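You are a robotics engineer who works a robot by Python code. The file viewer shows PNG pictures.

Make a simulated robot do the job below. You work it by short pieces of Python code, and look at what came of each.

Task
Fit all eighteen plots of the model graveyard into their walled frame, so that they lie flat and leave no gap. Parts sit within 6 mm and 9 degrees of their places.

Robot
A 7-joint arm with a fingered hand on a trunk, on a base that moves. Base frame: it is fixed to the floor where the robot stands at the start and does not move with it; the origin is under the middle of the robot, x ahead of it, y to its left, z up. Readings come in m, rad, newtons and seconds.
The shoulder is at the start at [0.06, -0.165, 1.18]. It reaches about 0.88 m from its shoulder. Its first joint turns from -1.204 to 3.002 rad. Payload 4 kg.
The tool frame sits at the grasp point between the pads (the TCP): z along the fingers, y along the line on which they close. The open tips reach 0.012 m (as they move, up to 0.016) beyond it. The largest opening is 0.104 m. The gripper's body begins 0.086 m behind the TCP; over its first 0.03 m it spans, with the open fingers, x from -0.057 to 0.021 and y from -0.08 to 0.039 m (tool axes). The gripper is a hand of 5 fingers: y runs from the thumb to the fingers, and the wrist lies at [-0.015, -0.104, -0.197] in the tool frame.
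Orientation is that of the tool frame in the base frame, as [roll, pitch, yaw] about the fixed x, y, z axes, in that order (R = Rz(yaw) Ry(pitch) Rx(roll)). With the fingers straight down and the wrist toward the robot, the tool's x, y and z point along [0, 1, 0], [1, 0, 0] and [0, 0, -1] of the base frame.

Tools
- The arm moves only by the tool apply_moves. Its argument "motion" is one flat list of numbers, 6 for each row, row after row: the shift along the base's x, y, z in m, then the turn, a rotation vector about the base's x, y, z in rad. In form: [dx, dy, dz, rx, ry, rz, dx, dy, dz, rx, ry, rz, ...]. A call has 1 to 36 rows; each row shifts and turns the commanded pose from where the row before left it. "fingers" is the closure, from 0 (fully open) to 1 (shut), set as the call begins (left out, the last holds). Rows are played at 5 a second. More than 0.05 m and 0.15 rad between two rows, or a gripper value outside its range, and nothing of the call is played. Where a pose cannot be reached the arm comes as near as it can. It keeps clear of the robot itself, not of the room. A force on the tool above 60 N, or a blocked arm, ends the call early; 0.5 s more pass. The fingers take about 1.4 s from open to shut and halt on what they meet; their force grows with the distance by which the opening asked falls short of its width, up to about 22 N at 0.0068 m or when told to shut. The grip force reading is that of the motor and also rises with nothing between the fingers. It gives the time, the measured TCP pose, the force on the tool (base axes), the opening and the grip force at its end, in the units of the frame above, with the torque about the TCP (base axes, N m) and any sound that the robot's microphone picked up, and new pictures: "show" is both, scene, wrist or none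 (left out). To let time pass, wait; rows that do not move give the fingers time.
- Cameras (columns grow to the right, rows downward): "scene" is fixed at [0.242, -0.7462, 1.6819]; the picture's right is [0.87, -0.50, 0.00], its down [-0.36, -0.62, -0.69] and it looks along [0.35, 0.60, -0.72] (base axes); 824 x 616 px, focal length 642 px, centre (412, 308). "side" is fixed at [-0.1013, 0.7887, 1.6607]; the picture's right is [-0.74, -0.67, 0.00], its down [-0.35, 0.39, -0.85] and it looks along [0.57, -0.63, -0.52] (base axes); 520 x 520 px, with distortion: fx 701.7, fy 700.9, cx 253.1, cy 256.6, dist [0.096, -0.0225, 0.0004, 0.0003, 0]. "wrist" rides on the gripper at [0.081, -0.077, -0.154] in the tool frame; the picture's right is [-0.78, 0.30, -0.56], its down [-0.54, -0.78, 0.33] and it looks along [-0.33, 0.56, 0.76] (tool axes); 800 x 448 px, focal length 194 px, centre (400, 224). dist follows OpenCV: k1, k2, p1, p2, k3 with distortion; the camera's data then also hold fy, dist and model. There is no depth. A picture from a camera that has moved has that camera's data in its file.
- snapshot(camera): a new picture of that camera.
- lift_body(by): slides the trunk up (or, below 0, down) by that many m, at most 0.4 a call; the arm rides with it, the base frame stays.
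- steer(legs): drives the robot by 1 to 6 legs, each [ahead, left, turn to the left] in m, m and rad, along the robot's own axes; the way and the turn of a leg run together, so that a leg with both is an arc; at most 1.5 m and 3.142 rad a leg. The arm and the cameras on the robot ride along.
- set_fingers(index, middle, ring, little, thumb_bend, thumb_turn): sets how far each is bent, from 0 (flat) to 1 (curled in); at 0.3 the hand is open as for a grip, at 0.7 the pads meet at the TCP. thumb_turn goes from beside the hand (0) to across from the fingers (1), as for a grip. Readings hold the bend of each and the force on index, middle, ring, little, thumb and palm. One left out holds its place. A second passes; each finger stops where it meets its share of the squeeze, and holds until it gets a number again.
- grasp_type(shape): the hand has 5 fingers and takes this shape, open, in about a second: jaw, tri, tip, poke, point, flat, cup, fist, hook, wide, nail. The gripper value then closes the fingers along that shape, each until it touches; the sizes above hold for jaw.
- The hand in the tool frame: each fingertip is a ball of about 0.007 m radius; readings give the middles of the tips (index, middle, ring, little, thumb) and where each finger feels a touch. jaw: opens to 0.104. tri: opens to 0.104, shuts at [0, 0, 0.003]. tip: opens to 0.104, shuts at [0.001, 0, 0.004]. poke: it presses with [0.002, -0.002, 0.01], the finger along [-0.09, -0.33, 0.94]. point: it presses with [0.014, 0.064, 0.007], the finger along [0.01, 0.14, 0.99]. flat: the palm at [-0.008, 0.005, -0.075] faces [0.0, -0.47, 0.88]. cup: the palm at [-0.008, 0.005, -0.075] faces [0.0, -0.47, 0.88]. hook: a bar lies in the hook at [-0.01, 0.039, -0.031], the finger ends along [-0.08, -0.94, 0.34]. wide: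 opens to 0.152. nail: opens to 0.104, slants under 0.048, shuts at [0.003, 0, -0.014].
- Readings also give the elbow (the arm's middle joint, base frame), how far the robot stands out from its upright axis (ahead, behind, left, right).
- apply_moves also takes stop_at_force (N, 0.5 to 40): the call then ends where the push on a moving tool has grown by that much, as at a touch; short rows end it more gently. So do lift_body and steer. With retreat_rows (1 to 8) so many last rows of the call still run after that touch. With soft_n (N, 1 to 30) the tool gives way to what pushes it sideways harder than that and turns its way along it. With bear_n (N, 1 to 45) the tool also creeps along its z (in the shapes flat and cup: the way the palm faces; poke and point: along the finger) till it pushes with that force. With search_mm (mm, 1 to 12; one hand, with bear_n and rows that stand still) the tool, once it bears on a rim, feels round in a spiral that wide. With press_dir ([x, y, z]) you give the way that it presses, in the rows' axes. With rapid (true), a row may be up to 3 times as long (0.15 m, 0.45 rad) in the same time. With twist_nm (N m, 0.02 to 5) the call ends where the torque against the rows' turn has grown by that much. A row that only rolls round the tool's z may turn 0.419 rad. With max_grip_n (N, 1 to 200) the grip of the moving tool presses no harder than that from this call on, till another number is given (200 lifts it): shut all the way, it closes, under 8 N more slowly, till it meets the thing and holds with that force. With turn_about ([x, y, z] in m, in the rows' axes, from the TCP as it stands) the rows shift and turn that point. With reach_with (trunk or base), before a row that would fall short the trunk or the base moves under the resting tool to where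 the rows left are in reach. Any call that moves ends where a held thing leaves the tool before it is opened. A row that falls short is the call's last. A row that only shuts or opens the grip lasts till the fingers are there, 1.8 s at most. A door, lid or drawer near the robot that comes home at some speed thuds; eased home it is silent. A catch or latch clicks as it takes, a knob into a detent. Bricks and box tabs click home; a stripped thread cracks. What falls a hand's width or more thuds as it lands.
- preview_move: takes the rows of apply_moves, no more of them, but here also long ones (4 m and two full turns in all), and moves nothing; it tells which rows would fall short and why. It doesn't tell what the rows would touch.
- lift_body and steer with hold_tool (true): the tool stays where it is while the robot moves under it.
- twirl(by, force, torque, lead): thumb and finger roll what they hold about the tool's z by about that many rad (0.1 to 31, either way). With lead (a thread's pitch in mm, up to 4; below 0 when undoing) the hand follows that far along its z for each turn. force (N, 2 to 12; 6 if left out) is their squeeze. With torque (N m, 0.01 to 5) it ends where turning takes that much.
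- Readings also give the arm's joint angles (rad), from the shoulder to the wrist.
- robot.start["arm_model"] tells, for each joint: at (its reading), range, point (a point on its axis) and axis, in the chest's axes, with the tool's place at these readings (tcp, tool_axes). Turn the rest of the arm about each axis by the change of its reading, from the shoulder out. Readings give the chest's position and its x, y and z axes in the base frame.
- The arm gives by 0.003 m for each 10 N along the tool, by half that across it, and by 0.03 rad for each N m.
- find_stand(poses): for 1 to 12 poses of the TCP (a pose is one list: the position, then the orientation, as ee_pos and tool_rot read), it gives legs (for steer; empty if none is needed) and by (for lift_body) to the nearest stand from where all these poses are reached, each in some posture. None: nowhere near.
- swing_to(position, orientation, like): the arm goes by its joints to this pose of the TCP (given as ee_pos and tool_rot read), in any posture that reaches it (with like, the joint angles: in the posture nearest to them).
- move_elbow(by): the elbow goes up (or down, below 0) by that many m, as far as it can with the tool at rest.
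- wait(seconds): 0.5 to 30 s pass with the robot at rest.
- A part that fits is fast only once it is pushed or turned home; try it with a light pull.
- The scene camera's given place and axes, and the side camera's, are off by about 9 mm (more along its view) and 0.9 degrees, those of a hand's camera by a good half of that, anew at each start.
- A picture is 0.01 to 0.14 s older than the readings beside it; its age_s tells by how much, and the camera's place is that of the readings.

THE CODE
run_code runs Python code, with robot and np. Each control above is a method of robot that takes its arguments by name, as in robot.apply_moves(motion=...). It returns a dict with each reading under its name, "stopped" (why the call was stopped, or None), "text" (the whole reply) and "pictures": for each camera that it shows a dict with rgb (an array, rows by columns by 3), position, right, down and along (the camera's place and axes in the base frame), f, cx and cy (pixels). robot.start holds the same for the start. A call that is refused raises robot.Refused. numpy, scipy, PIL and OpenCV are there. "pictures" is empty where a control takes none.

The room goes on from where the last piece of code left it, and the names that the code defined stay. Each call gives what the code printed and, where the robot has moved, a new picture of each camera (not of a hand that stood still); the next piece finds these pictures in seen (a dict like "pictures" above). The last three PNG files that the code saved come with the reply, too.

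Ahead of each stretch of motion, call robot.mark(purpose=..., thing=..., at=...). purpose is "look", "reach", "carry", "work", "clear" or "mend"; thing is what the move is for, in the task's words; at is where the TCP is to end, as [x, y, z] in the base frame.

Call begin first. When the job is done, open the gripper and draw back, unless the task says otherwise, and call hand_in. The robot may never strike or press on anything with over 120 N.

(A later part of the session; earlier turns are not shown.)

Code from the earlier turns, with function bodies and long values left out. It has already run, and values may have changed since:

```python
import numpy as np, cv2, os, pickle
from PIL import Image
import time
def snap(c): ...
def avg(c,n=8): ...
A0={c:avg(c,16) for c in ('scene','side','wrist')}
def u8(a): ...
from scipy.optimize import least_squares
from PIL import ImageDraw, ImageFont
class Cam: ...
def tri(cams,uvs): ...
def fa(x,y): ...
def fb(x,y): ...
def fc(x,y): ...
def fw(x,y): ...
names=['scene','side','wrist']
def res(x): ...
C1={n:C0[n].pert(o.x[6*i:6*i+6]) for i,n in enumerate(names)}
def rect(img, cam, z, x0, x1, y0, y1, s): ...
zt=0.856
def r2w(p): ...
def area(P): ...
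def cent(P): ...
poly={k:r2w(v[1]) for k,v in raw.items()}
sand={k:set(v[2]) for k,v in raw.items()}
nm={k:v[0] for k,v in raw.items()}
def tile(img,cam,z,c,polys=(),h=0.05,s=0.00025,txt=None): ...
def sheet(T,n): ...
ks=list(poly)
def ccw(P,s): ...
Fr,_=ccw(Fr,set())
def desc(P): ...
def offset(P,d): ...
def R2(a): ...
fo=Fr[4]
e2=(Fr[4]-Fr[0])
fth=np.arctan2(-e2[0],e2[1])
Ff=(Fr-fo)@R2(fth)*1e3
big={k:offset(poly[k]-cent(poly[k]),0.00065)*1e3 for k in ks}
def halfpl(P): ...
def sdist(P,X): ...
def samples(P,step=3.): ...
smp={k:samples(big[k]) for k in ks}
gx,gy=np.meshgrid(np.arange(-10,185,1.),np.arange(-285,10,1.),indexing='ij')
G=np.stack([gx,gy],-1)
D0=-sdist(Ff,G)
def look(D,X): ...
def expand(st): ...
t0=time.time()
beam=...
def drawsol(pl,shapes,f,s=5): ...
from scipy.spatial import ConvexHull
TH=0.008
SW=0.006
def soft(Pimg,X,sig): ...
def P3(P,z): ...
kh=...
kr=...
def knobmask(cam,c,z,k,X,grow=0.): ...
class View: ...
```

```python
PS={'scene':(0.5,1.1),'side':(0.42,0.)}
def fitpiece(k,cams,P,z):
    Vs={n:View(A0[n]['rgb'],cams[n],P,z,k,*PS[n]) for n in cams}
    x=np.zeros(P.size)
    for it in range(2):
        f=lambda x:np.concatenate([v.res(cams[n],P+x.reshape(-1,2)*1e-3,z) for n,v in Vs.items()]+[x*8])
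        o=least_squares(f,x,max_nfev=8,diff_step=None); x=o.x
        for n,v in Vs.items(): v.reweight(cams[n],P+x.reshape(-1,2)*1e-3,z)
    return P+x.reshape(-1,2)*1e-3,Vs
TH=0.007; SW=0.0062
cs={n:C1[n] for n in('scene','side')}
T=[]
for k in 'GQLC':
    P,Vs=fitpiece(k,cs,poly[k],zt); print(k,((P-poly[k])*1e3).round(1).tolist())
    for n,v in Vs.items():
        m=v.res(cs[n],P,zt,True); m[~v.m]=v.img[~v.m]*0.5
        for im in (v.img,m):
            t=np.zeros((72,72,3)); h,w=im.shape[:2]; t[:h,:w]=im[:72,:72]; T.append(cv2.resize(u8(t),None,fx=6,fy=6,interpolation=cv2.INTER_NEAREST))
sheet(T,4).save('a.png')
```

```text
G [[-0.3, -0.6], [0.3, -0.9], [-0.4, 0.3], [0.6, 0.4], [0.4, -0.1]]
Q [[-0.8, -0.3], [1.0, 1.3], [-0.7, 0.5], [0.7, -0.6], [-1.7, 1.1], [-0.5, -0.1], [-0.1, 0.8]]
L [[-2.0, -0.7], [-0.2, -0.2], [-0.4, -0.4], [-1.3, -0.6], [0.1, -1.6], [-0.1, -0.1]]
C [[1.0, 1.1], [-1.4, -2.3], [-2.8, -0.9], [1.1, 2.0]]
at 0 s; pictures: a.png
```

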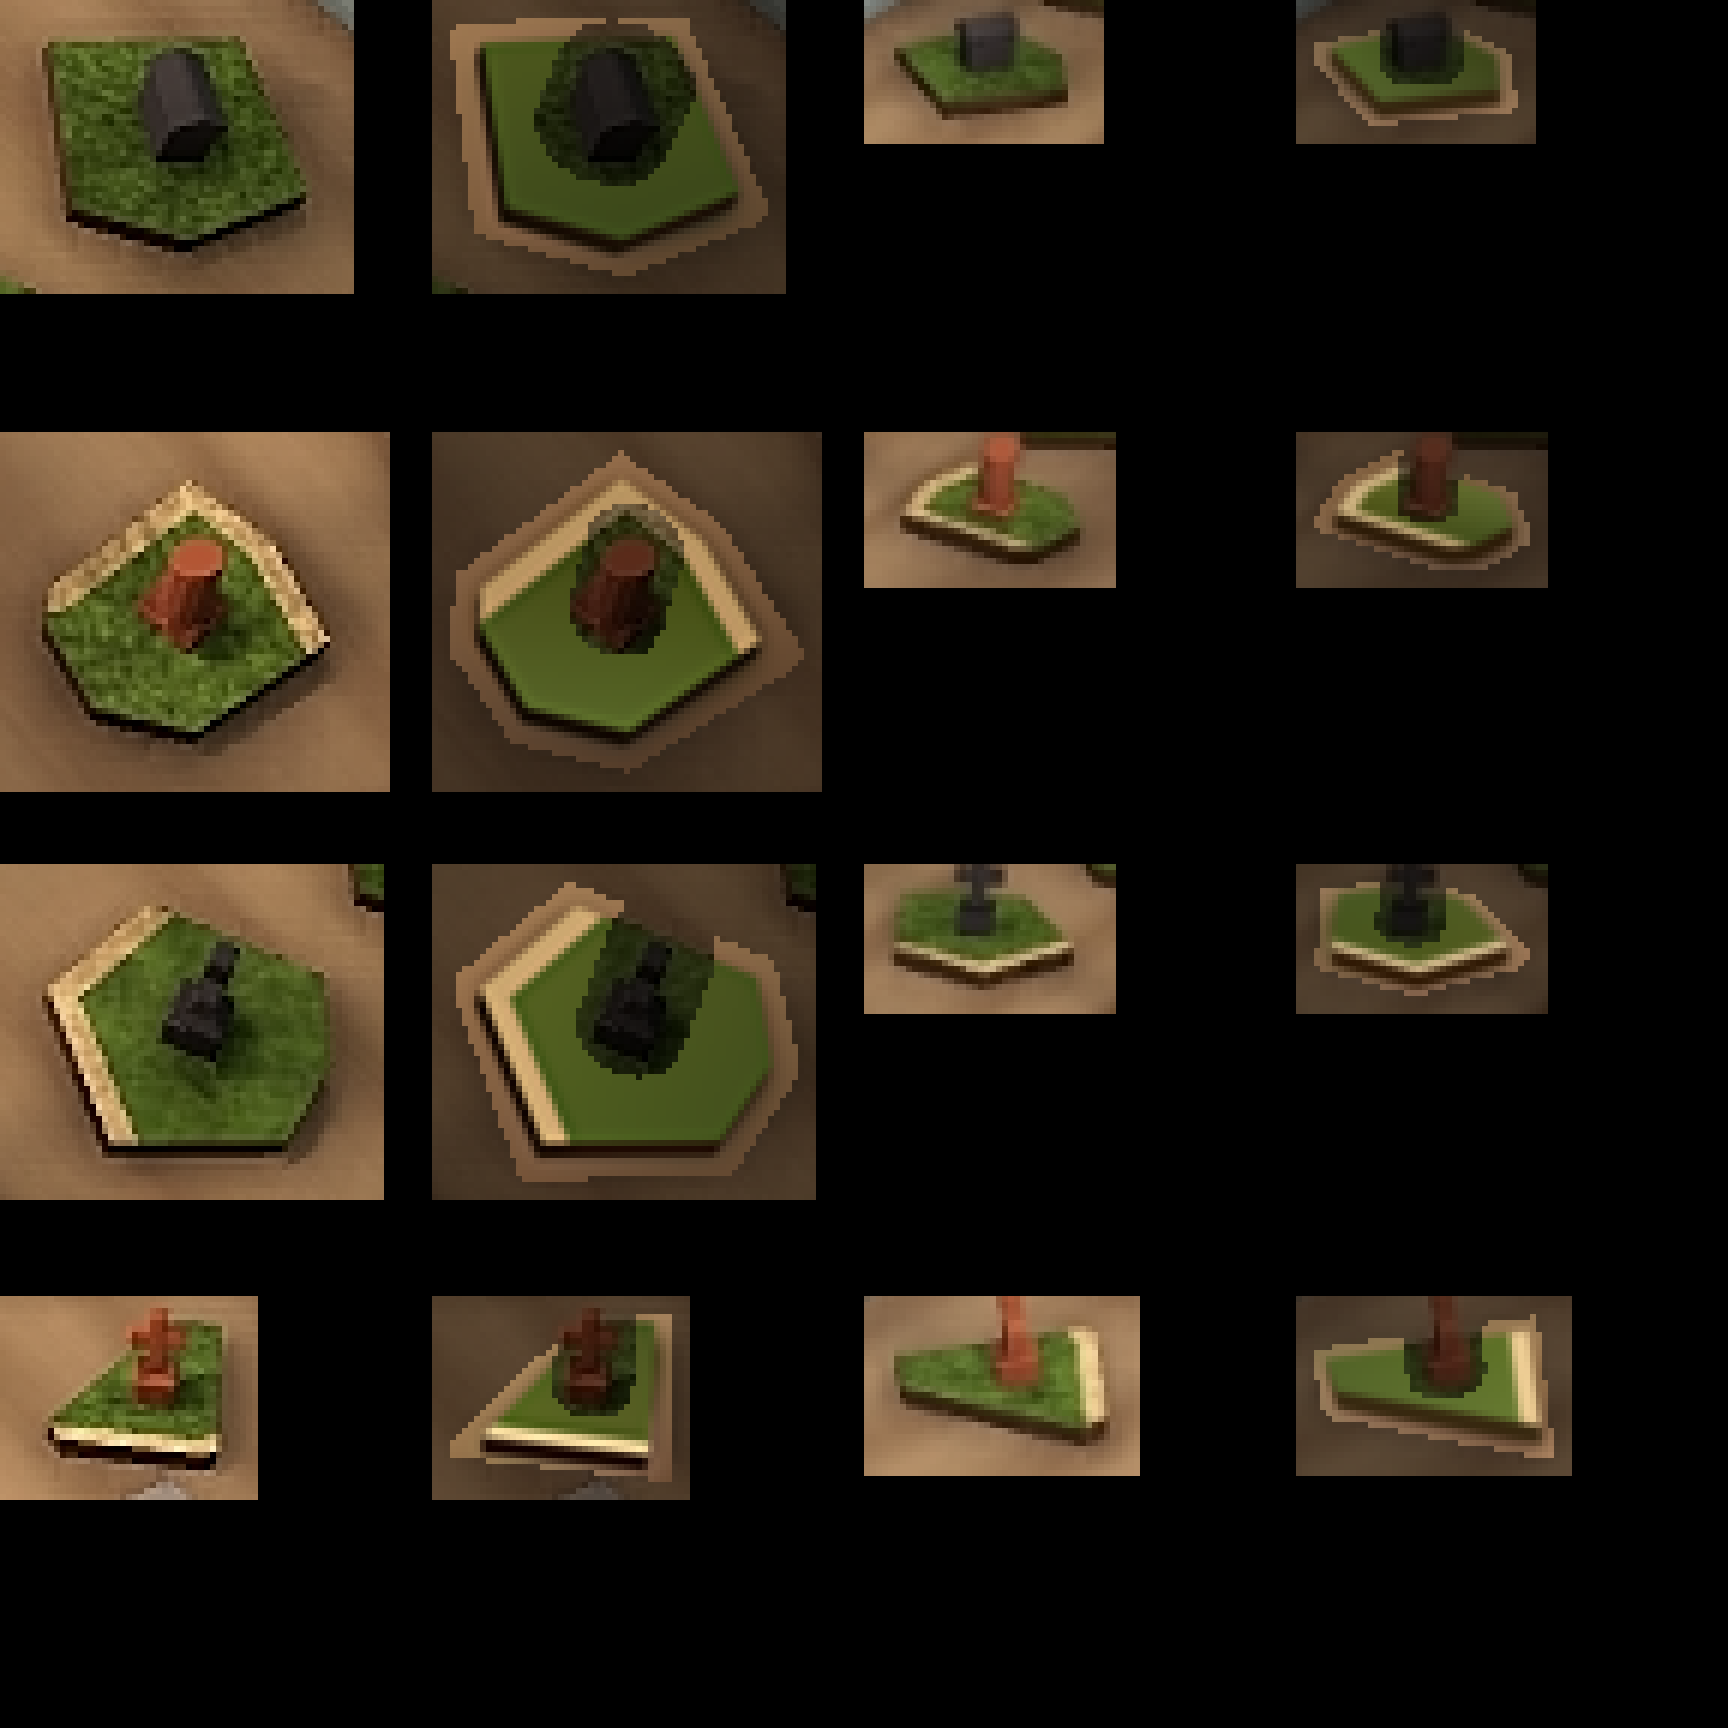

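```python
loc={k:(poly[k]-cent(poly[k]))*1e3 for k in ks}
def E_(s):
    k=s[0]; L,_=desc(loc[k]); l=float(s[1:].rstrip('s')); c=[i for i in range(len(L)) if (i in sand[k])==s.endswith('s')]
    return k,min(c,key=lambda i:abs(L[i]-l))
def assemble(pairs,root):
    pr=[(E_(a),E_(b)) for a,b in pairs]; pl={root:np.zeros(3)}; Bg={k:offset(loc[k],0.7) for k in ks}
    W=lambda k,x:Bg[k]@R2(x[0]).T+x[1:]
    for it in range(20):
        for a,b in pr+[(b,a) for a,b in pr]:
            if a[0] in pl and b[0] not in pl:
                P=W(a[0],pl[a[0]]); p,q=P[a[1]],P[(a[1]+1)%len(P)]; Q=Bg[b[0]]; r,s=Q[b[1]],Q[(b[1]+1)%len(Q)]
                an=np.arctan2(*(p-q)[::-1])-np.arctan2(*(s-r)[::-1]); pl[b[0]]=np.r_[an,(p+q)/2-R2(an)@(r+s)/2]
    kk=list(pl)
    def f(x):
        x=dict(zip(kk,x.reshape(-1,3))); r=[x[root]*10]
        for a,b in pr:
            if a[0] in x:
                P=W(a[0],x[a[0]]);Q=W(b[0],x[b[0]]); r+=[P[a[1]]-Q[(b[1]+1)%len(Q)],P[(a[1]+1)%len(P)]-Q[b[1]]]
        return np.concatenate(r)
    o=least_squares(f,np.concatenate([pl[k] for k in kk]),loss='soft_l1'); return dict(zip(kk,o.x.reshape(-1,3)))
def drawc(pl,f,s=5):
    Ps={k:loc[k]@R2(x[0]).T+x[1:] for k,x in pl.items()}; A=np.vstack(list(Ps.values())); lo=A.min(0)-10; hi=A.max(0)+10
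    im=Image.new('RGB',(int((hi[1]-lo[1])*s),int((hi[0]-lo[0])*s)),(60,40,30)); d=ImageDraw.Draw(im); T=lambda p:((hi[1]-p[1])*s,(hi[0]-p[0])*s)
    for k,P in Ps.items():
        d.polygon([T(p) for p in P],fill=(70,120,40),outline=(0,0,0))
    for k,P in Ps.items():
        L,an=desc(P); c=cent(P)
        for i in range(len(P)):
            q=P[(i+1)%len(P)]
            if i in sand[k]: d.line([T(P[i]),T(q)],fill=(240,210,150),width=4)
            m=(P[i]+q)/2; d.text(T(m+(c-m)/np.linalg.norm(c-m)*3.5),f'{L[i]:.0f}',fill=(255,255,255),font=ImageFont.load_default(16),anchor='mm')
            d.text(T(P[i]+(c-P[i])/np.linalg.norm(c-P[i])*5),f'{an[i]:.0f}',fill=(255,255,0),font=ImageFont.load_default(13),anchor='mm')
        d.text(T(c),k,fill=(255,255,255),font=ImageFont.load_default(30),anchor='mm')
    im.save(f)
p1=[('Q23s','B26s'),('Q46s','N48s'),('Q29s','A31s'),('B16','N16'),('B64','A64'),('A24s','H25s'),('Q43','H41'),('H20s','E18s'),('E64','A63'),('E34s','J36s'),('J46','H46')]
p2=[('L44s','F44s'),('L35s','R40s'),('F48','R46'),('F19s','K19s'),('L43','K41')]
drawc(assemble(p1,'Q'),'a.png'); drawc(assemble(p2,'L'),'b.png')
```

```text
at 0 s; pictures: a.png, b.png
```

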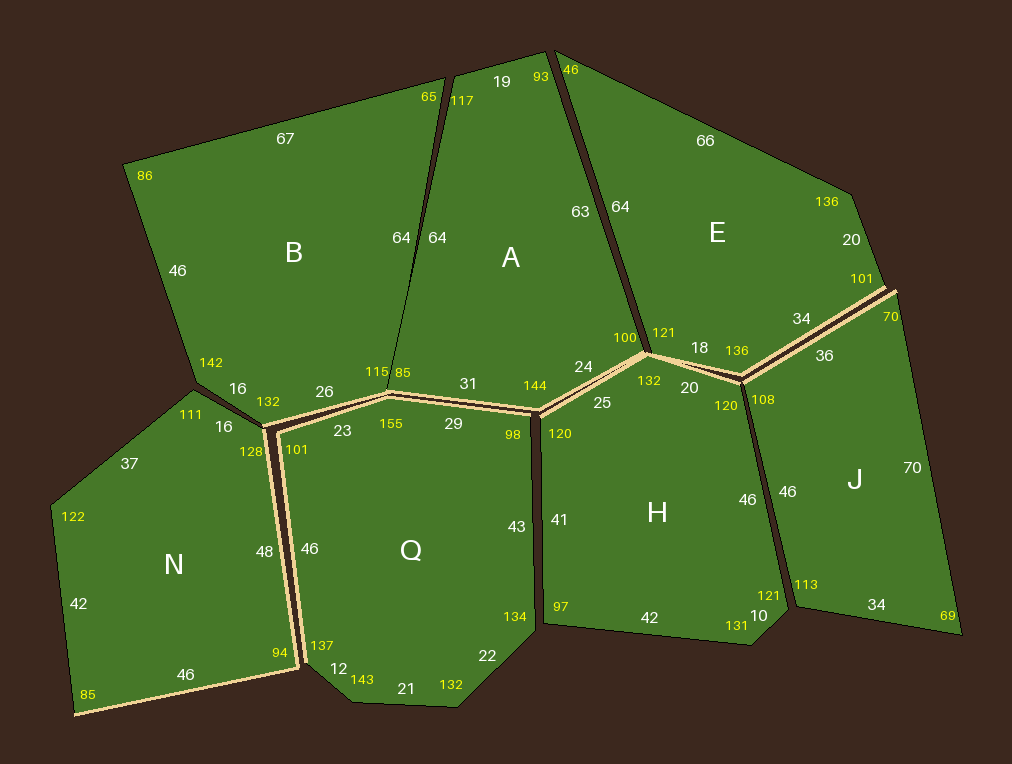

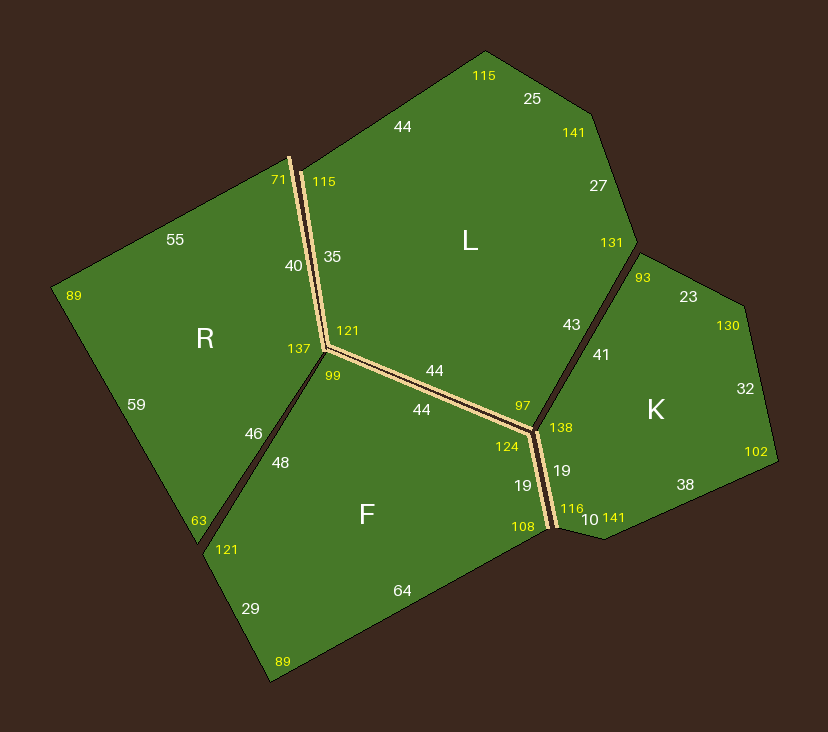

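```python
p3=[('G49','B46'),('G35','N37'),('G30','K32'),('N42','K38'),('M27','K23'),('M25','L27'),('F64','C63'),('C56s','N46s'),('I64','C67'),('I25','Q21'),('I48','P47'),('P21','Q22'),('P43','H42'),('O36','J34'),('D24','L25'),('D65','M63')]
drawc(assemble(p1+p2+p3,'Q'),'a.png')
```

```text
at 0 s; pictures: a.png
```

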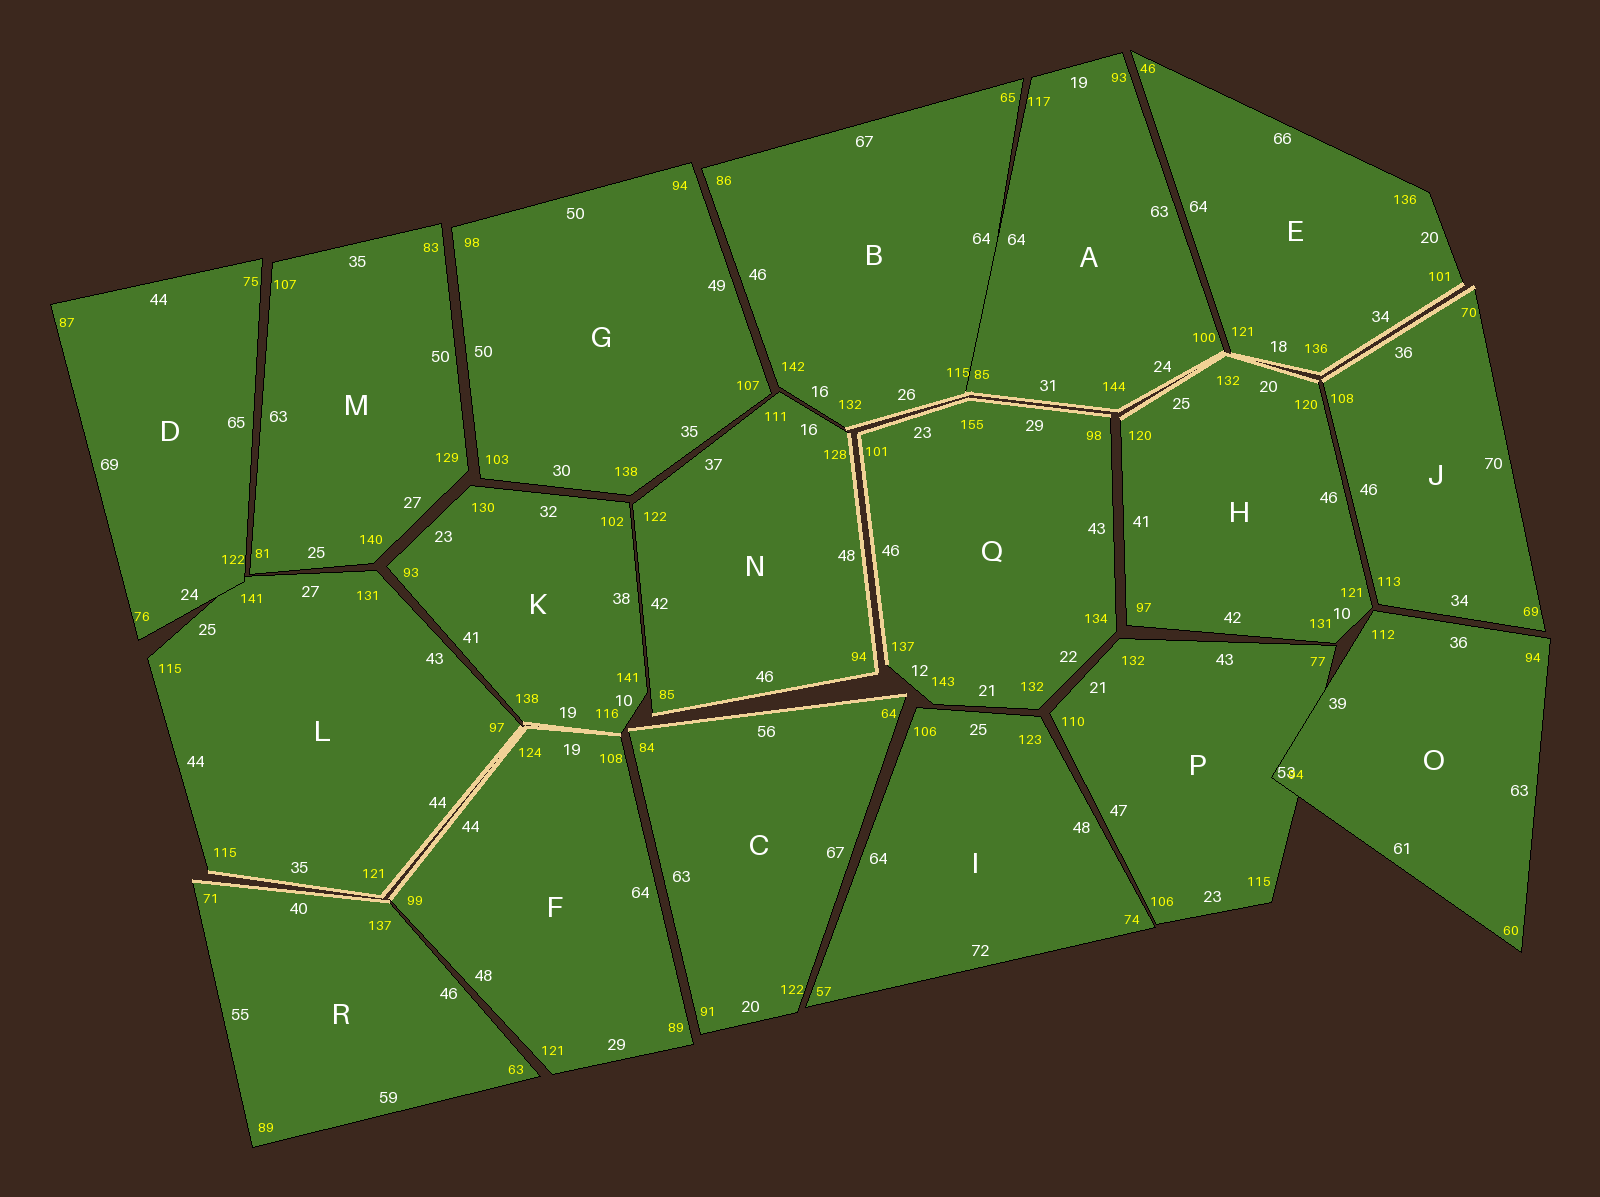

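```python
def crop(img,cam,k,h=30,z=10,interp=cv2.INTER_CUBIC,g=1.0):
    uv=cam.proj(np.r_[cent(poly[k]),zt]); u,v=np.round(uv).astype(int)
    t=np.asarray(img)[v-h+4:v+h-4,u-h:u+h]; t=255*(np.clip(t,0,255)/255)**g
    t=Image.fromarray(u8(cv2.resize(t,None,fx=z,fy=z,interpolation=interp))); ImageDraw.Draw(t).text((4,4),k,fill=(255,255,255),font=ImageFont.load_default(24)); return np.array(t)
sheet([crop(A0[n]['rgb'],C1[n],k,26,10,g=0.7) for n in('scene','side') for k in 'CKN'],3).save('a.png')
sheet([crop(A0[n]['rgb'],C1[n],k,26,10,g=0.7) for n in('scene','side') for k in 'OPH'],3).save('b.png')
sheet([crop(A0[n]['rgb'],C1[n],k,34,8,g=0.7) for n in('scene','side') for k in 'DMR'],3).save('c.png')
```

```text
at 0 s; pictures: a.png, b.png, c.png
```

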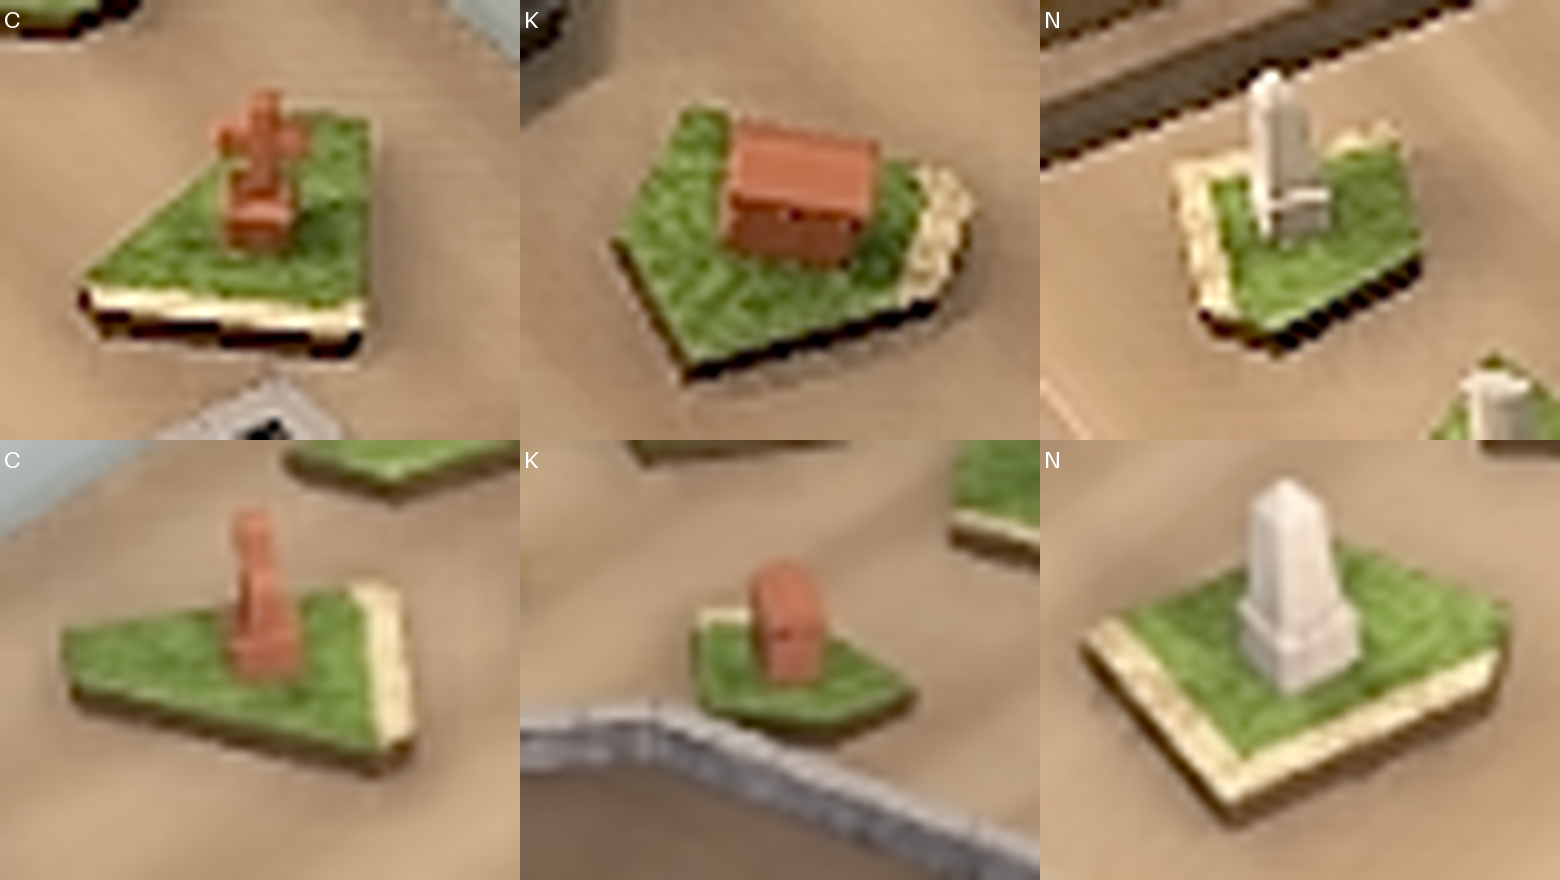

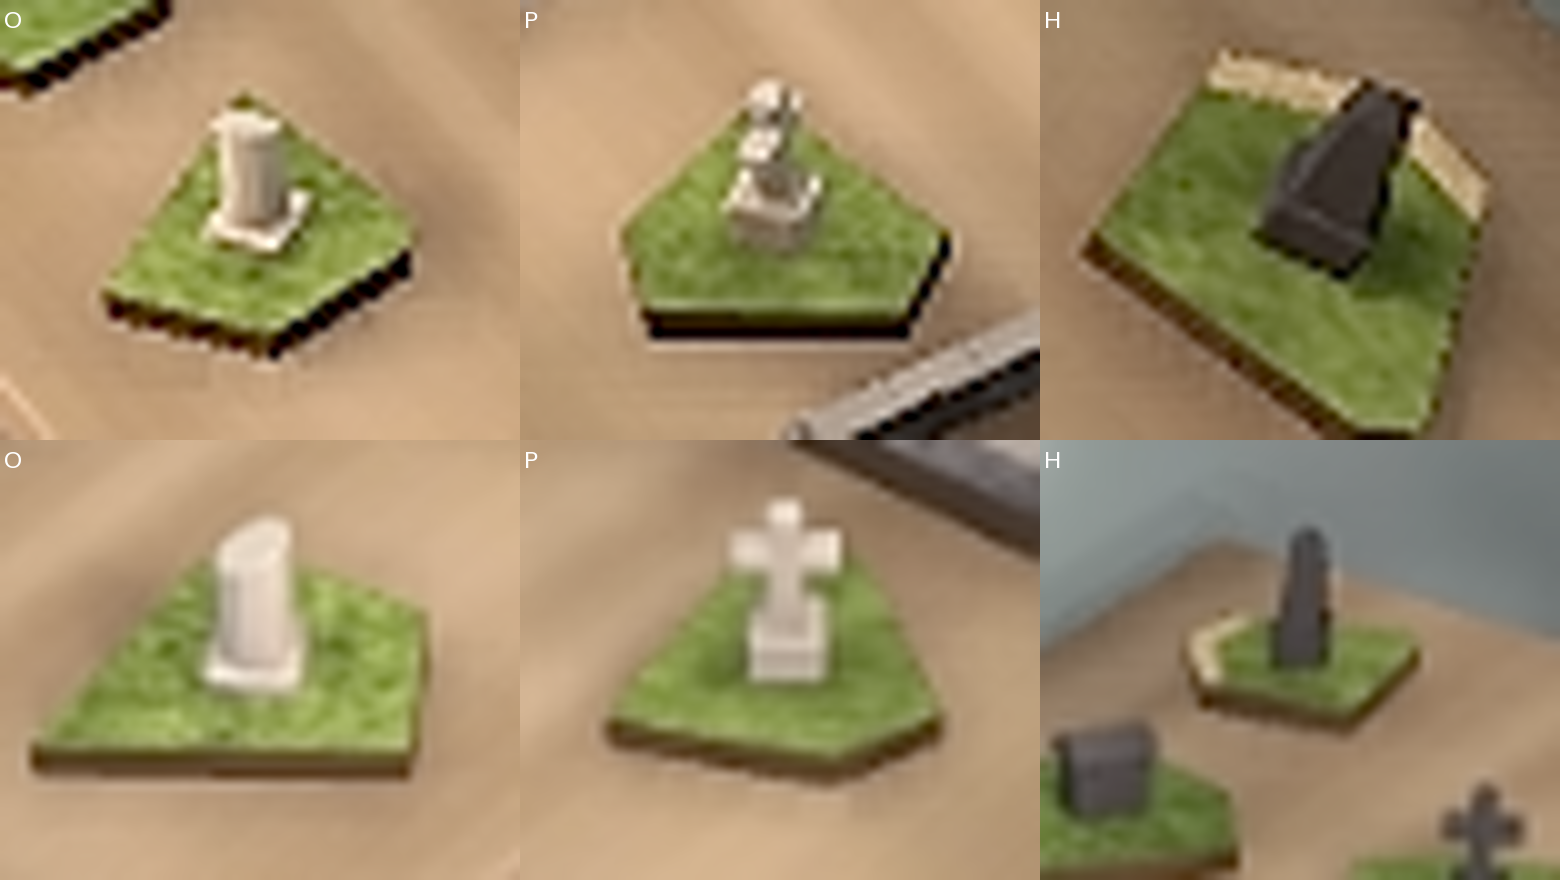

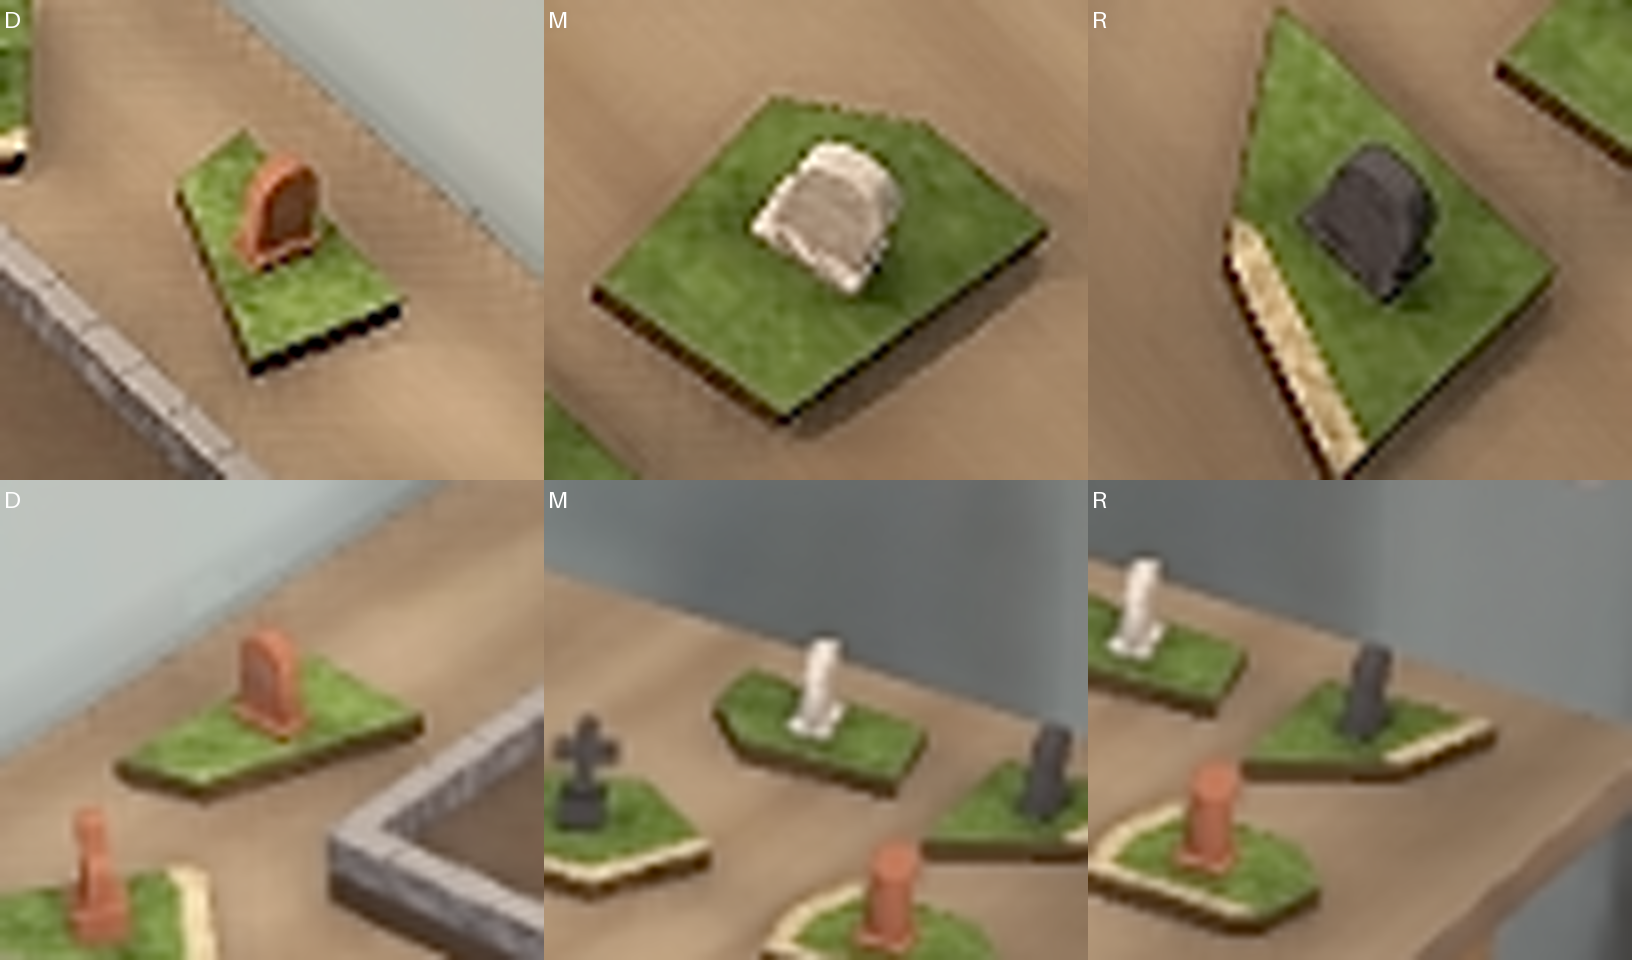

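```python
cells={'R':['c0','RF','RFL','LR'],'F':['RF','FC','FKC','FLK','RFL'],'C':['FC','CI','CQI','CNQ','KCN','FKC'],'I':['CI','IP','QIP','CQI'],
'P':['IP','PO','PHO','QPH','QIP'],'O':['PO','c1','OJ','HOJ','PHO'],'J':['OJ','JE','HJE','HOJ'],'E':['JE','c2','c3','AE','HEA','HJE'],
'A':['AE','AB','AQB','HAQ','HEA'],'B':['AB','BG','BNG','QBN','AQB'],'G':['BG','GM','GKM','NGK','BNG'],'M':['GM','MD','MLD','KML','GKM'],
'D':['MD','c4','DL','MLD'],'L':['DL','LR','RFL','FLK','KML','MLD'],'K':['FLK','FKC','KCN','NGK','GKM','KML'],'N':['KCN','CNQ','QBN','BNG','NGK'],
'Q':['CNQ','CQI','QIP','QPH','HAQ','AQB','QBN'],'H':['QPH','PHO','HOJ','HJE','HEA','HAQ']}
path=['LR','RFL','FLK','FKC','KCN','CNQ','QBN','AQB','HAQ','HEA','HJE','JE']; pe={frozenset(p) for p in zip(path,path[1:])}
pix={'c0':(250,1150),'RF':(546,1076),'FC':(697,1040),'CI':(803,1010),'IP':(1156,927),'PO':(1275,900),'OJ':(1548,634),'JE':(1470,286),'AE':(1127,50),'AB':(1027,77),'BG':(697,165),'GM':(447,225),'MD':(268,260),'c4':(48,303),'DL':(143,650),'LR':(200,876),
'RFL':(387,900),'FLK':(524,724),'FKC':(624,734),'KCN':(651,712),'CNQ':(884,674),'CQI':(918,703),'QIP':(1044,713),'QPH':(1120,632),'PHO':(1338,642),'HOJ':(1375,607),'HJE':(1321,378),'HEA':(1227,353),'HAQ':(1118,414),'AQB':(968,395),'QBN':(853,431),'BNG':(778,390),'NGK':(632,499),'GKM':(474,479),'KML':(380,567),'MLD':(246,577)}
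pv={k:np.array([-v[1],-v[0]])/5 for k,v in pix.items()}
d=pv['c0']-pv['PO']; a=np.arctan2(-d[0],d[1]); pv={k:(v-pv['c0'])@R2(a) for k,v in pv.items()}
inter=[k for k in pv if len(k)==3]; bord={'RF':0,'FC':0,'CI':0,'IP':0,'PO':0,'OJ':1,'JE':1,'AE':2,'AB':2,'BG':2,'GM':2,'MD':2,'DL':3,'LR':3}
def verts(tp):
    Wd,Ln,ca,cb=tp[:4]; V={'c0':(0,0),'c1':(0,-Ln),'c2':(Wd-ca,-Ln),'c3':(Wd,-Ln+cb),'c4':(Wd,0)}
    for (k,s),t in zip(bord.items(),tp[6:20]): V[k]=[(0,t),(t,-Ln),(Wd,t),(t,0)][s]
    for i,k in enumerate(inter): V[k]=tp[20+2*i:22+2*i]
    return {k:np.array(v,float) for k,v in V.items()}
def isb(a,b): return len(a)==2 and len(b)==2
def shapes(tp):
    V=verts(tp); out={}
    for k,c in cells.items():
        P=np.array([V[v] for v in c]); out[k]=offset(P,np.array([-tp[5] if isb(c[i],c[(i+1)%len(c)]) else -tp[4] for i in range(len(c))]))
    return out
tp=np.r_[172.5,273,45.5,45.5,0.7,0.7,[pv[k][1-s%2] for k,s in bord.items()],np.concatenate([pv[k] for k in inter])]
tp[6+7]=-223.5
sand={k:{i for i in range(len(c)) if frozenset((c[i],c[(i+1)%len(c)])) in pe} for k,c in cells.items()}
SH=shapes(tp); print({k:round(area(P)) for k,P in SH.items()})
C00={k:cent(P) for k,P in SH.items()}   # fixed reference point of each plot in frame coords (mm)
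def world(k,pose,SH): return (SH[k]-C00[k])*1e-3@R2(pose[2]).T+pose[:2]
pose={}
for k in ks:
    X,_=samples(poly[k]*1e3,2.); best=None
    for a in np.arange(0,2*np.pi,0.05):
        c=np.mean(sdist(world(k,np.r_[cent(poly[k]),a],SH)*1e3,X)**2)
        if best is None or c<best[0]: best=(c,a)
    o=least_squares(lambda x:sdist(world(k,np.r_[x[:2]*1e-3,x[2]],SH)*1e3,X),np.r_[cent(poly[k])*1e3,best[1]])
    pose[k]=np.r_[o.x[:2]*1e-3,(o.x[2]+np.pi)%(2*np.pi)-np.pi]; print(k,pose[k].round(3),np.sqrt(np.mean(o.fun**2)).round(2))
```

```text
{'R': 2212, 'F': 2588, 'C': 2583, 'I': 2376, 'P': 2240, 'O': 2185, 'J': 1563, 'E': 2051, 'A': 2394, 'B': 2925, 'G': 3189, 'M': 2448, 'D': 2176, 'L': 3541, 'K': 1781, 'N': 2274, 'Q': 2725, 'H': 2280}
A [0.774 0.274 1.217] 0.39
B [0.78  0.176 2.418] 0.53
C [ 0.778  0.067 -2.141] 1.42
D [ 0.812 -0.026 -1.571] 0.54
E [ 0.803 -0.169  1.536] 1.17
F [ 0.829 -0.313 -2.801] 0.37
G [ 0.824 -0.431  1.061] 0.57
H [ 0.837 -0.528  0.527] 0.31
I [0.672 0.248 2.579] 0.42
J [0.679 0.154 0.259] 2.19
K [ 0.725 -0.332  2.434] 0.36
L [ 0.724 -0.446 -1.03 ] 1.27
M [ 0.708 -0.545 -2.814] 0.46
N [ 0.561  0.268 -1.698] 0.35
O [ 0.565  0.171 -0.85 ] 1.12
P [0.589 0.061 2.34 ] 0.21
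Q [ 0.619 -0.447  0.243] 0.36
R [ 0.628 -0.544 -2.985] 0.23
at 0 s; pictures: none, as the robot has not moved
```

```python
lib=r'''
def hull(U): return U[cv2.convexHull(U.astype(np.float32),returnPoints=False).ravel()]
def clipp(P,n,c):   # keep n.p<=c
    d=P@n-c; out=[]
    for i in range(len(P)):
        j=(i+1)%len(P)
        if d[i]<=0: out.append(P[i])
        if d[i]*d[j]<0: out.append(P[i]+(P[j]-P[i])*d[i]/(d[i]-d[j]))
    return np.array(out)
def piece_faces(cam,k,P,T,th=None,sw=None,cls=None):
    """P: 2d outline, T(P2d,h)->3d with h the height under the top."""
    th=th or TH; sw=sw or SW; cls=cls or k
    t3=T(P,0); b3=T(P,-th); t=cam.proj(t3); b=cam.proj(b3); F=[('side',hull(np.vstack([t,b])))]
    n=len(P)
    for i in range(n):
        j=(i+1)%n; q=np.array([t[i],b[i],b[j],t[j]])
        if area(q)<-2: F.append((('side',cls,i),q))
    if sand[k]:
        F.append(('sand'+cls,t)); N,c=halfpl(P); Gp=P
        for i in sand[k]: Gp=clipp(Gp,N[i],c[i]-sw)
        F.append(('g'+cls,cam.proj(T(Gp,0))))
    else: F.append(('g'+cls,t))
    return F,b
def flat(z): return lambda P,h:P3(P,z+h)
class V2:
    def __init__(s,img,pts,psf,ss=2,pad=2):
        H=hull(pts); lo=np.maximum(np.floor(pts.min(0)).astype(int)-pad,0); hi=np.minimum(np.ceil(pts.max(0)).astype(int)+pad+1,img.shape[1::-1])
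        s.lo,s.hi=lo,hi; s.img=np.asarray(img[lo[1]:hi[1],lo[0]:hi[0]],np.float32); s.ss=ss; s.psf=psf
        s.Xp=np.stack(np.meshgrid(np.arange(lo[0],hi[0]),np.arange(lo[1],hi[1])),-1).astype(float)
        s.xs=(lo[0]+(np.arange((hi[0]-lo[0])*ss)+.5)/ss-.5).astype(np.float32); s.ys=(lo[1]+(np.arange((hi[1]-lo[1])*ss)+.5)/ss-.5).astype(np.float32)
        s.m=s.inside(H); s.w=None; s.cls=None; s.u=((s.Xp-s.Xp.mean((0,1)))/max(20,max(s.img.shape)/2)).astype(np.float32)
    def inside(s,H,g=0.):
        return sdist(H if area(H)>0 else H[::-1],s.Xp)<g
    def cov(s,Q):
        a=area(Q)
        if abs(a)<1e-6: return None,None
        if a<0: Q=Q[::-1]
        keep=np.linalg.norm(np.roll(Q,-1,0)-Q,axis=1)>1e-6; Q=Q[keep]
        l=np.maximum(((Q.min(0)-1-s.lo)*s.ss).astype(int),0); h=np.maximum(((Q.max(0)+2-s.lo)*s.ss).astype(int),0)
        sl=(slice(l[1],h[1]),slice(l[0],h[0])); xs=s.xs[sl[1]]; ys=s.ys[sl[0]]
        if len(xs)==0 or len(ys)==0: return None,None
        N,c=halfpl(Q); N=(N*s.ss).astype(np.float32); c=(c*s.ss).astype(np.float32); o=None
        for n,cc in zip(N,c):
            d=np.clip((0.5+cc-n[0]*xs)[None,:]-(n[1]*ys)[:,None],0,1); o=d if o is None else o*d
        return sl,o
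    def blur(s,a):
        sig,amt=s.psf
        a=cv2.GaussianBlur(a,(0,0),sig*s.ss); a=cv2.resize(a,s.img.shape[1::-1],interpolation=cv2.INTER_AREA)
        if amt: a=a+amt*(a-cv2.GaussianBlur(a,(0,0),1.0))
        return a
    def layers(s,F,shad=()):
        if s.cls is None:
            s.cls=['bg']+list(dict.fromkeys(c for c,_ in F))
        ix={c:i for i,c in enumerate(s.cls)}
        L=np.zeros((len(s.cls),len(s.ys),len(s.xs)),np.float32); L[0]=1
        for c,Q in F:
            if c not in ix: continue
            sl,o=s.cov(Q)
            if sl is None: continue
            if isinstance(c,tuple):   # tint of a face of class c[0]
                L[ix[c]][sl]=o
            else:
                L[(slice(None),)+sl]*=1-o; L[ix[c]][sl]+=o
        out=[s.blur(l) for l in L]; reg=[0.6 if isinstance(c,tuple) else 1e-3 for c in s.cls]
        for c,l in zip(s.cls,list(out)):
            if c in('bg','floor','wall') or (isinstance(c,str) and c[0]=='g'): out+=[l*s.u[...,0],l*s.u[...,1]]; reg+=[0.5,0.5]
        if len(shad):
            a=np.zeros(L.shape[1:],np.float32)
            for Q in shad:
                sl,o=s.cov(Q)
                if sl is not None: a[sl]=np.maximum(a[sl],o)
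            a=cv2.GaussianBlur(cv2.resize(a,s.img.shape[1::-1],interpolation=cv2.INTER_AREA),(0,0),getattr(s,'aos',2.5))
            for c in('bg','floor'):
                if c in ix: l=out[ix[c]]*a; out+=[l,l*s.u[...,0],l*s.u[...,1]]; reg+=[.1,.1,.1]
        return np.stack(out,-1),np.array(reg)
    def res(s,F,shad=(),full=False):
        L,reg=s.layers(F,shad)
        if s.w is None: s.w=np.ones(s.m.sum(),np.float32)
        A=(L[s.m]*s.w[:,None]).astype(float); Y=(s.img[s.m]*s.w[:,None]).astype(float)
        co=np.linalg.solve(A.T@A+np.diag(reg),A.T@Y); s.co=co
        if full: return L@co
        return (A@co-Y).ravel()
    def reweight(s,F,shad=(),c=25.):
        r=np.linalg.norm((np.maximum(s.res(F,shad,True),0)-s.img)[s.m],axis=1); s.w=(1/np.sqrt(1+(r/c)**2)).astype(np.float32)
    def show(s,F,shad=(),z=5,size=None):
        m=s.res(F,shad,True); m[~s.m]=s.img[~s.m]*0.4; o=[]
        for im in(s.img,m):
            if size:
                t=np.zeros((size[1],size[0],3)); h,w=im.shape[:2]; t[:h,:w]=im[:size[1],:size[0]]; im=t
            o.append(cv2.resize(u8(im),None,fx=z,fy=z,interpolation=cv2.INTER_NEAREST))
        return o
def knobhull(cam,k,c,T,grow=0.):
    a=np.linspace(0,2*np.pi,12,endpoint=False); ring=c+(kr[k]+grow)*np.c_[np.cos(a),np.sin(a)]
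    return hull(cam.proj(np.vstack([T(ring,0),T(ring,kh[k]+grow)])))
def pview(img,cam,k,P,z,psf,mar=0.005):
    O=P+(P-cent(P))/np.linalg.norm(P-cent(P),axis=1)[:,None]*mar*1.3
    v=V2(img,cam.proj(np.vstack([P3(O,z),P3(O,z-TH)])),psf); v.m&=~v.inside(knobhull(cam,k,cent(P),flat(z)),0.5); return v
def pres(v,cam,k,P,z,**kw):
    F,b=piece_faces(cam,k,P,flat(z),**kw); return F,[b]
'''
exec(lib); open('lib1.py','w').write(lib)
Wp={k:world(k,pose[k],SH) for k in ks}
for n in('scene','side'):
    kk='ABFGHIKMNPQR'
    Vs={k:pview(A0[n]['rgb'],C1[n],k,Wp[k],zt,(0.4,0.5)) for k in kk}
    sh={k:np.zeros(3) for k in kk}; x=np.array([0.35,1.0 if n=='scene' else 0.,7,6,0.])
    def one(k,x,s):
        v=Vs[k]; v.psf=(x[0],x[1]); P=offset(world(k,pose[k]+s*[1e-3,1e-3,0.02],SH),x[4]*1e-3)
        return v.res(*pres(v,C1[n],k,P,zt,th=x[2]*1e-3,sw=x[3]*1e-3))
    def GN(f,x,st,it=4,lam=0):
        x=np.array(x,float); st=np.broadcast_to(st,x.shape)
        for i in range(it):
            r=f(x); J=np.stack([(f(x+np.eye(len(x))[j]*st[j])-r)/st[j] for j in range(len(x))],1)
            x=x-np.linalg.solve(J.T@J+np.eye(len(x))*(lam+1e-9),J.T@r)
        return x
    t0=time.time()
    for it in range(3):
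        for k in kk: sh[k]=GN(lambda s:one(k,x,s),sh[k],0.1,3)
        x=GN(lambda x:np.concatenate([one(k,x,sh[k]) for k in kk]),x,[0.02,0.05,0.1,0.1,0.1],2); x[0]=max(x[0],0.15)
        print(n,x.round(2),np.concatenate([one(k,x,sh[k]) for k in kk]).std(),time.time()-t0)
    print({k:s.round(1).tolist() for k,s in sh.items()})
```

```text
scene [0.16 0.34 6.73 6.69 0.02] 16.283676032649026 2.073364734649658
scene [ 0.15  0.34  6.78  6.8  -0.07] 15.846716305423685 4.100134611129761
scene [ 2.07076e+03  4.40000e-01  6.77000e+00  6.83000e+00 -1.40000e-01] 30.328000628991838 29.570768356323242
{'A': [-3.1, 0.6, -0.5], 'B': [-1.7, 0.4, -0.2], 'F': [-0.0, -0.6, -0.6], 'G': [0.5, 0.3, 1.0], 'H': [0.9, -0.4, 0.2], 'I': [-1.3, 0.6, -1.1], 'K': [0.3, -0.4, -0.1], 'M': [-0.1, -0.2, 0.6], 'N': [-1.4, 1.6, -0.8], 'P': [-1.3, -0.3, 1.2], 'Q': [-0.5, 0.5, 0.1], 'R': [0.1, -0.7, -1.1]}
side [ 0.29 -0.08  6.72  6.5   0.18] 12.1653806391569 1.9241163730621338
side [ 0.29 -0.07  6.7   6.61  0.21] 12.079825636222731 3.550265073776245
side [ 0.29 -0.06  6.7   6.63  0.21] 12.06078081514372 5.38392972946167
{'A': [-0.0, -1.0, -0.2], 'B': [0.2, 0.5, 0.0], 'F': [1.6, 0.3, 0.1], 'G': [0.4, 0.4, 0.8], 'H': [2.2, -0.8, -0.1], 'I': [0.7, -0.7, -0.3], 'K': [1.1, -1.3, -3.3], 'M': [-0.6, 0.9, -0.6], 'N': [0.5, -0.2, -0.6], 'P': [0.1, -0.1, -0.5], 'Q': [-0.4, 0.8, -0.4], 'R': [-0.0, 0.3, -0.4]}
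at 0 s; pictures: none, as the robot has not moved
```

```python
lib2=r'''
def GN(f,x,st,it=4,lam=0):
    x=np.array(x,float); st=np.broadcast_to(st,x.shape)
    for i in range(it):
        r=f(x); J=np.stack([(f(x+np.eye(len(x))[j]*st[j])-r)/st[j] for j in range(len(x))],1)
        x=x-np.linalg.solve(J.T@J+np.eye(len(x))*(lam+1e-9),J.T@r)
    return x
def clipto(Q,H):
    if area(H)<0: H=H[::-1]
    N,c=halfpl(H)
    for n,cc in zip(N,c):
        if len(Q)<3: break
        Q=clipp(Q,n,cc)
    return Q if len(Q)>=3 else np.zeros((3,2))
def frame_faces(cam,I,w,zw,zf,z0):
    O=offset(I,w); pr=lambda P,z:cam.proj(P3(P,z))
    ot,of,ob,it,fl=pr(O,zw),pr(O,zf),pr(O,z0),pr(I,zw),pr(I,zf)
    F=[('base',hull(np.vstack([ot,ob]))),('wside',hull(np.vstack([ot,of])))]
    for i in range(5):
        j=(i+1)%5; q=np.array([ot[i],of[i],of[j],ot[j]])
        if area(q)<-2: F+=[(('wside','o',i),q),(('base',i),np.array([of[i],ob[i],ob[j],of[j]]))]
    F+=[('wall',ot),('wside',it)]
    for i in range(5):
        j=(i+1)%5; q=np.array([it[i],fl[i],fl[j],it[j]])
        if area(q)>2: F.append((('wside','i',i),clipto(q,it)))
    F.append(('floor',clipto(fl,it)))
    return F,ob,it,fl
def f2w(P,fp): return np.asarray(P)*1e-3@R2(fp[2]).T+fp[:2]
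def inner(tp,fp): V=verts(tp); return f2w(np.array([V['c%d'%i] for i in range(5)]),fp)
def fshad(cam,I,w,zf,ob):
    S_=[ob]
    return S_
'''
exec(lib2); open('lib2.py','w').write(lib2)
PS={'scene':(0.17,0.34),'side':(0.29,-0.06),'wrist':(0.45,0.)}
TH=0.0068; SW=0.0067
fp=np.r_[fo,fth]; fx=np.array([9.,870,857,849.2])  # wall width, top, floor, table (mm)
def fview(img,cam,psf,I,fx):
    O=offset(I,fx[0]*1e-3+0.006); v=V2(img,cam.proj(np.vstack([P3(O,fx[1]*1e-3),P3(O,fx[3]*1e-3)])),psf)
    v.m&=~v.inside(cam.proj(P3(offset(I,-0.022),fx[2]*1e-3+.005))); return v
FV={n:fview(A0[n]['rgb'],C1[n],PS[n],inner(tp,fp),fx) for n in names}
FV['scene'].m&=~FV['scene'].inside(hull(np.array([(330,322),(380,326),(412,350),(421,380),(426,398),(415,407),(330,400.)])))
for n,v in FV.items():
    for k in 'EKDP': v.m&=~(v.inside(hull(C1[n].proj(np.vstack([P3(Wp[k],zt),P3(Wp[k],zt-TH)]))),1.5)&~v.inside(C1[n].proj(P3(offset(inner(tp,fp),0.007),0.870))))
def fres(n,cam,I,fx):
    F,ob,it,fl=frame_faces(cam,I,*(fx*1e-3)); return F,[ob]
T=[]
for n in names:
    v=FV[n]; I0=inner(tp,fp)
    f=lambda x:v.res(*fres(n,C1[n],I0+x[:10].reshape(5,2)*1e-3,np.array([x[10],870,x[11],x[12]])))
    x=np.r_[np.zeros(10),9,857,849]
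    for it in range(3):
        x=GN(f,x,0.2,2,100); a=fres(n,C1[n],I0+x[:10].reshape(5,2)*1e-3,np.array([x[10],870,x[11],x[12]])); v.reweight(*a)
    print(n,x.round(1),desc(I0*1e3+x[:10].reshape(5,2)))
    T+=v.show(*a,z=4,size=(190,175))
sheet(T,2).save('a.png')
```

```text
scene [ 1.000e+00  2.100e+00  2.000e-01 -4.000e-01 -2.000e-01 -5.000e-01
  1.000e-01  1.000e-01  1.100e+00  1.600e+00  8.600e+00  8.585e+02
  8.481e+02] (array([275.44391953, 126.59212673,  65.03213999, 228.91637533,
       172.61145235]), array([ 90.0340765 ,  89.83516523, 134.81292859, 135.43161187,
        89.88621781]))
side [ 2.500e+00 -1.000e-01  1.100e+00 -1.800e+00  3.300e+00 -1.600e+00
  2.300e+00 -2.000e-01  3.100e+00 -9.000e-01  8.800e+00  8.588e+02
  8.483e+02] (array([274.59712938, 129.21615052,  64.76073756, 226.80444146,
       173.10852529]), array([ 90.01835881,  89.72202808, 133.46102174, 136.70985838,
        90.08873299]))
wrist [ 1.700e+00  3.600e+00  1.700e+00 -0.000e+00  4.400e+00 -1.000e-01
  4.100e+00  2.000e-01  3.000e+00  3.200e+00  9.400e+00  8.583e+02
  8.494e+02] (array([276.63530692, 129.72046855,  64.3830606 , 230.55639359,
       173.83018119]), array([ 89.88698241,  90.06977722, 134.46180622, 135.20933821,
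        90.37209595]))
at 0 s; pictures: none, as the robot has not moved
```

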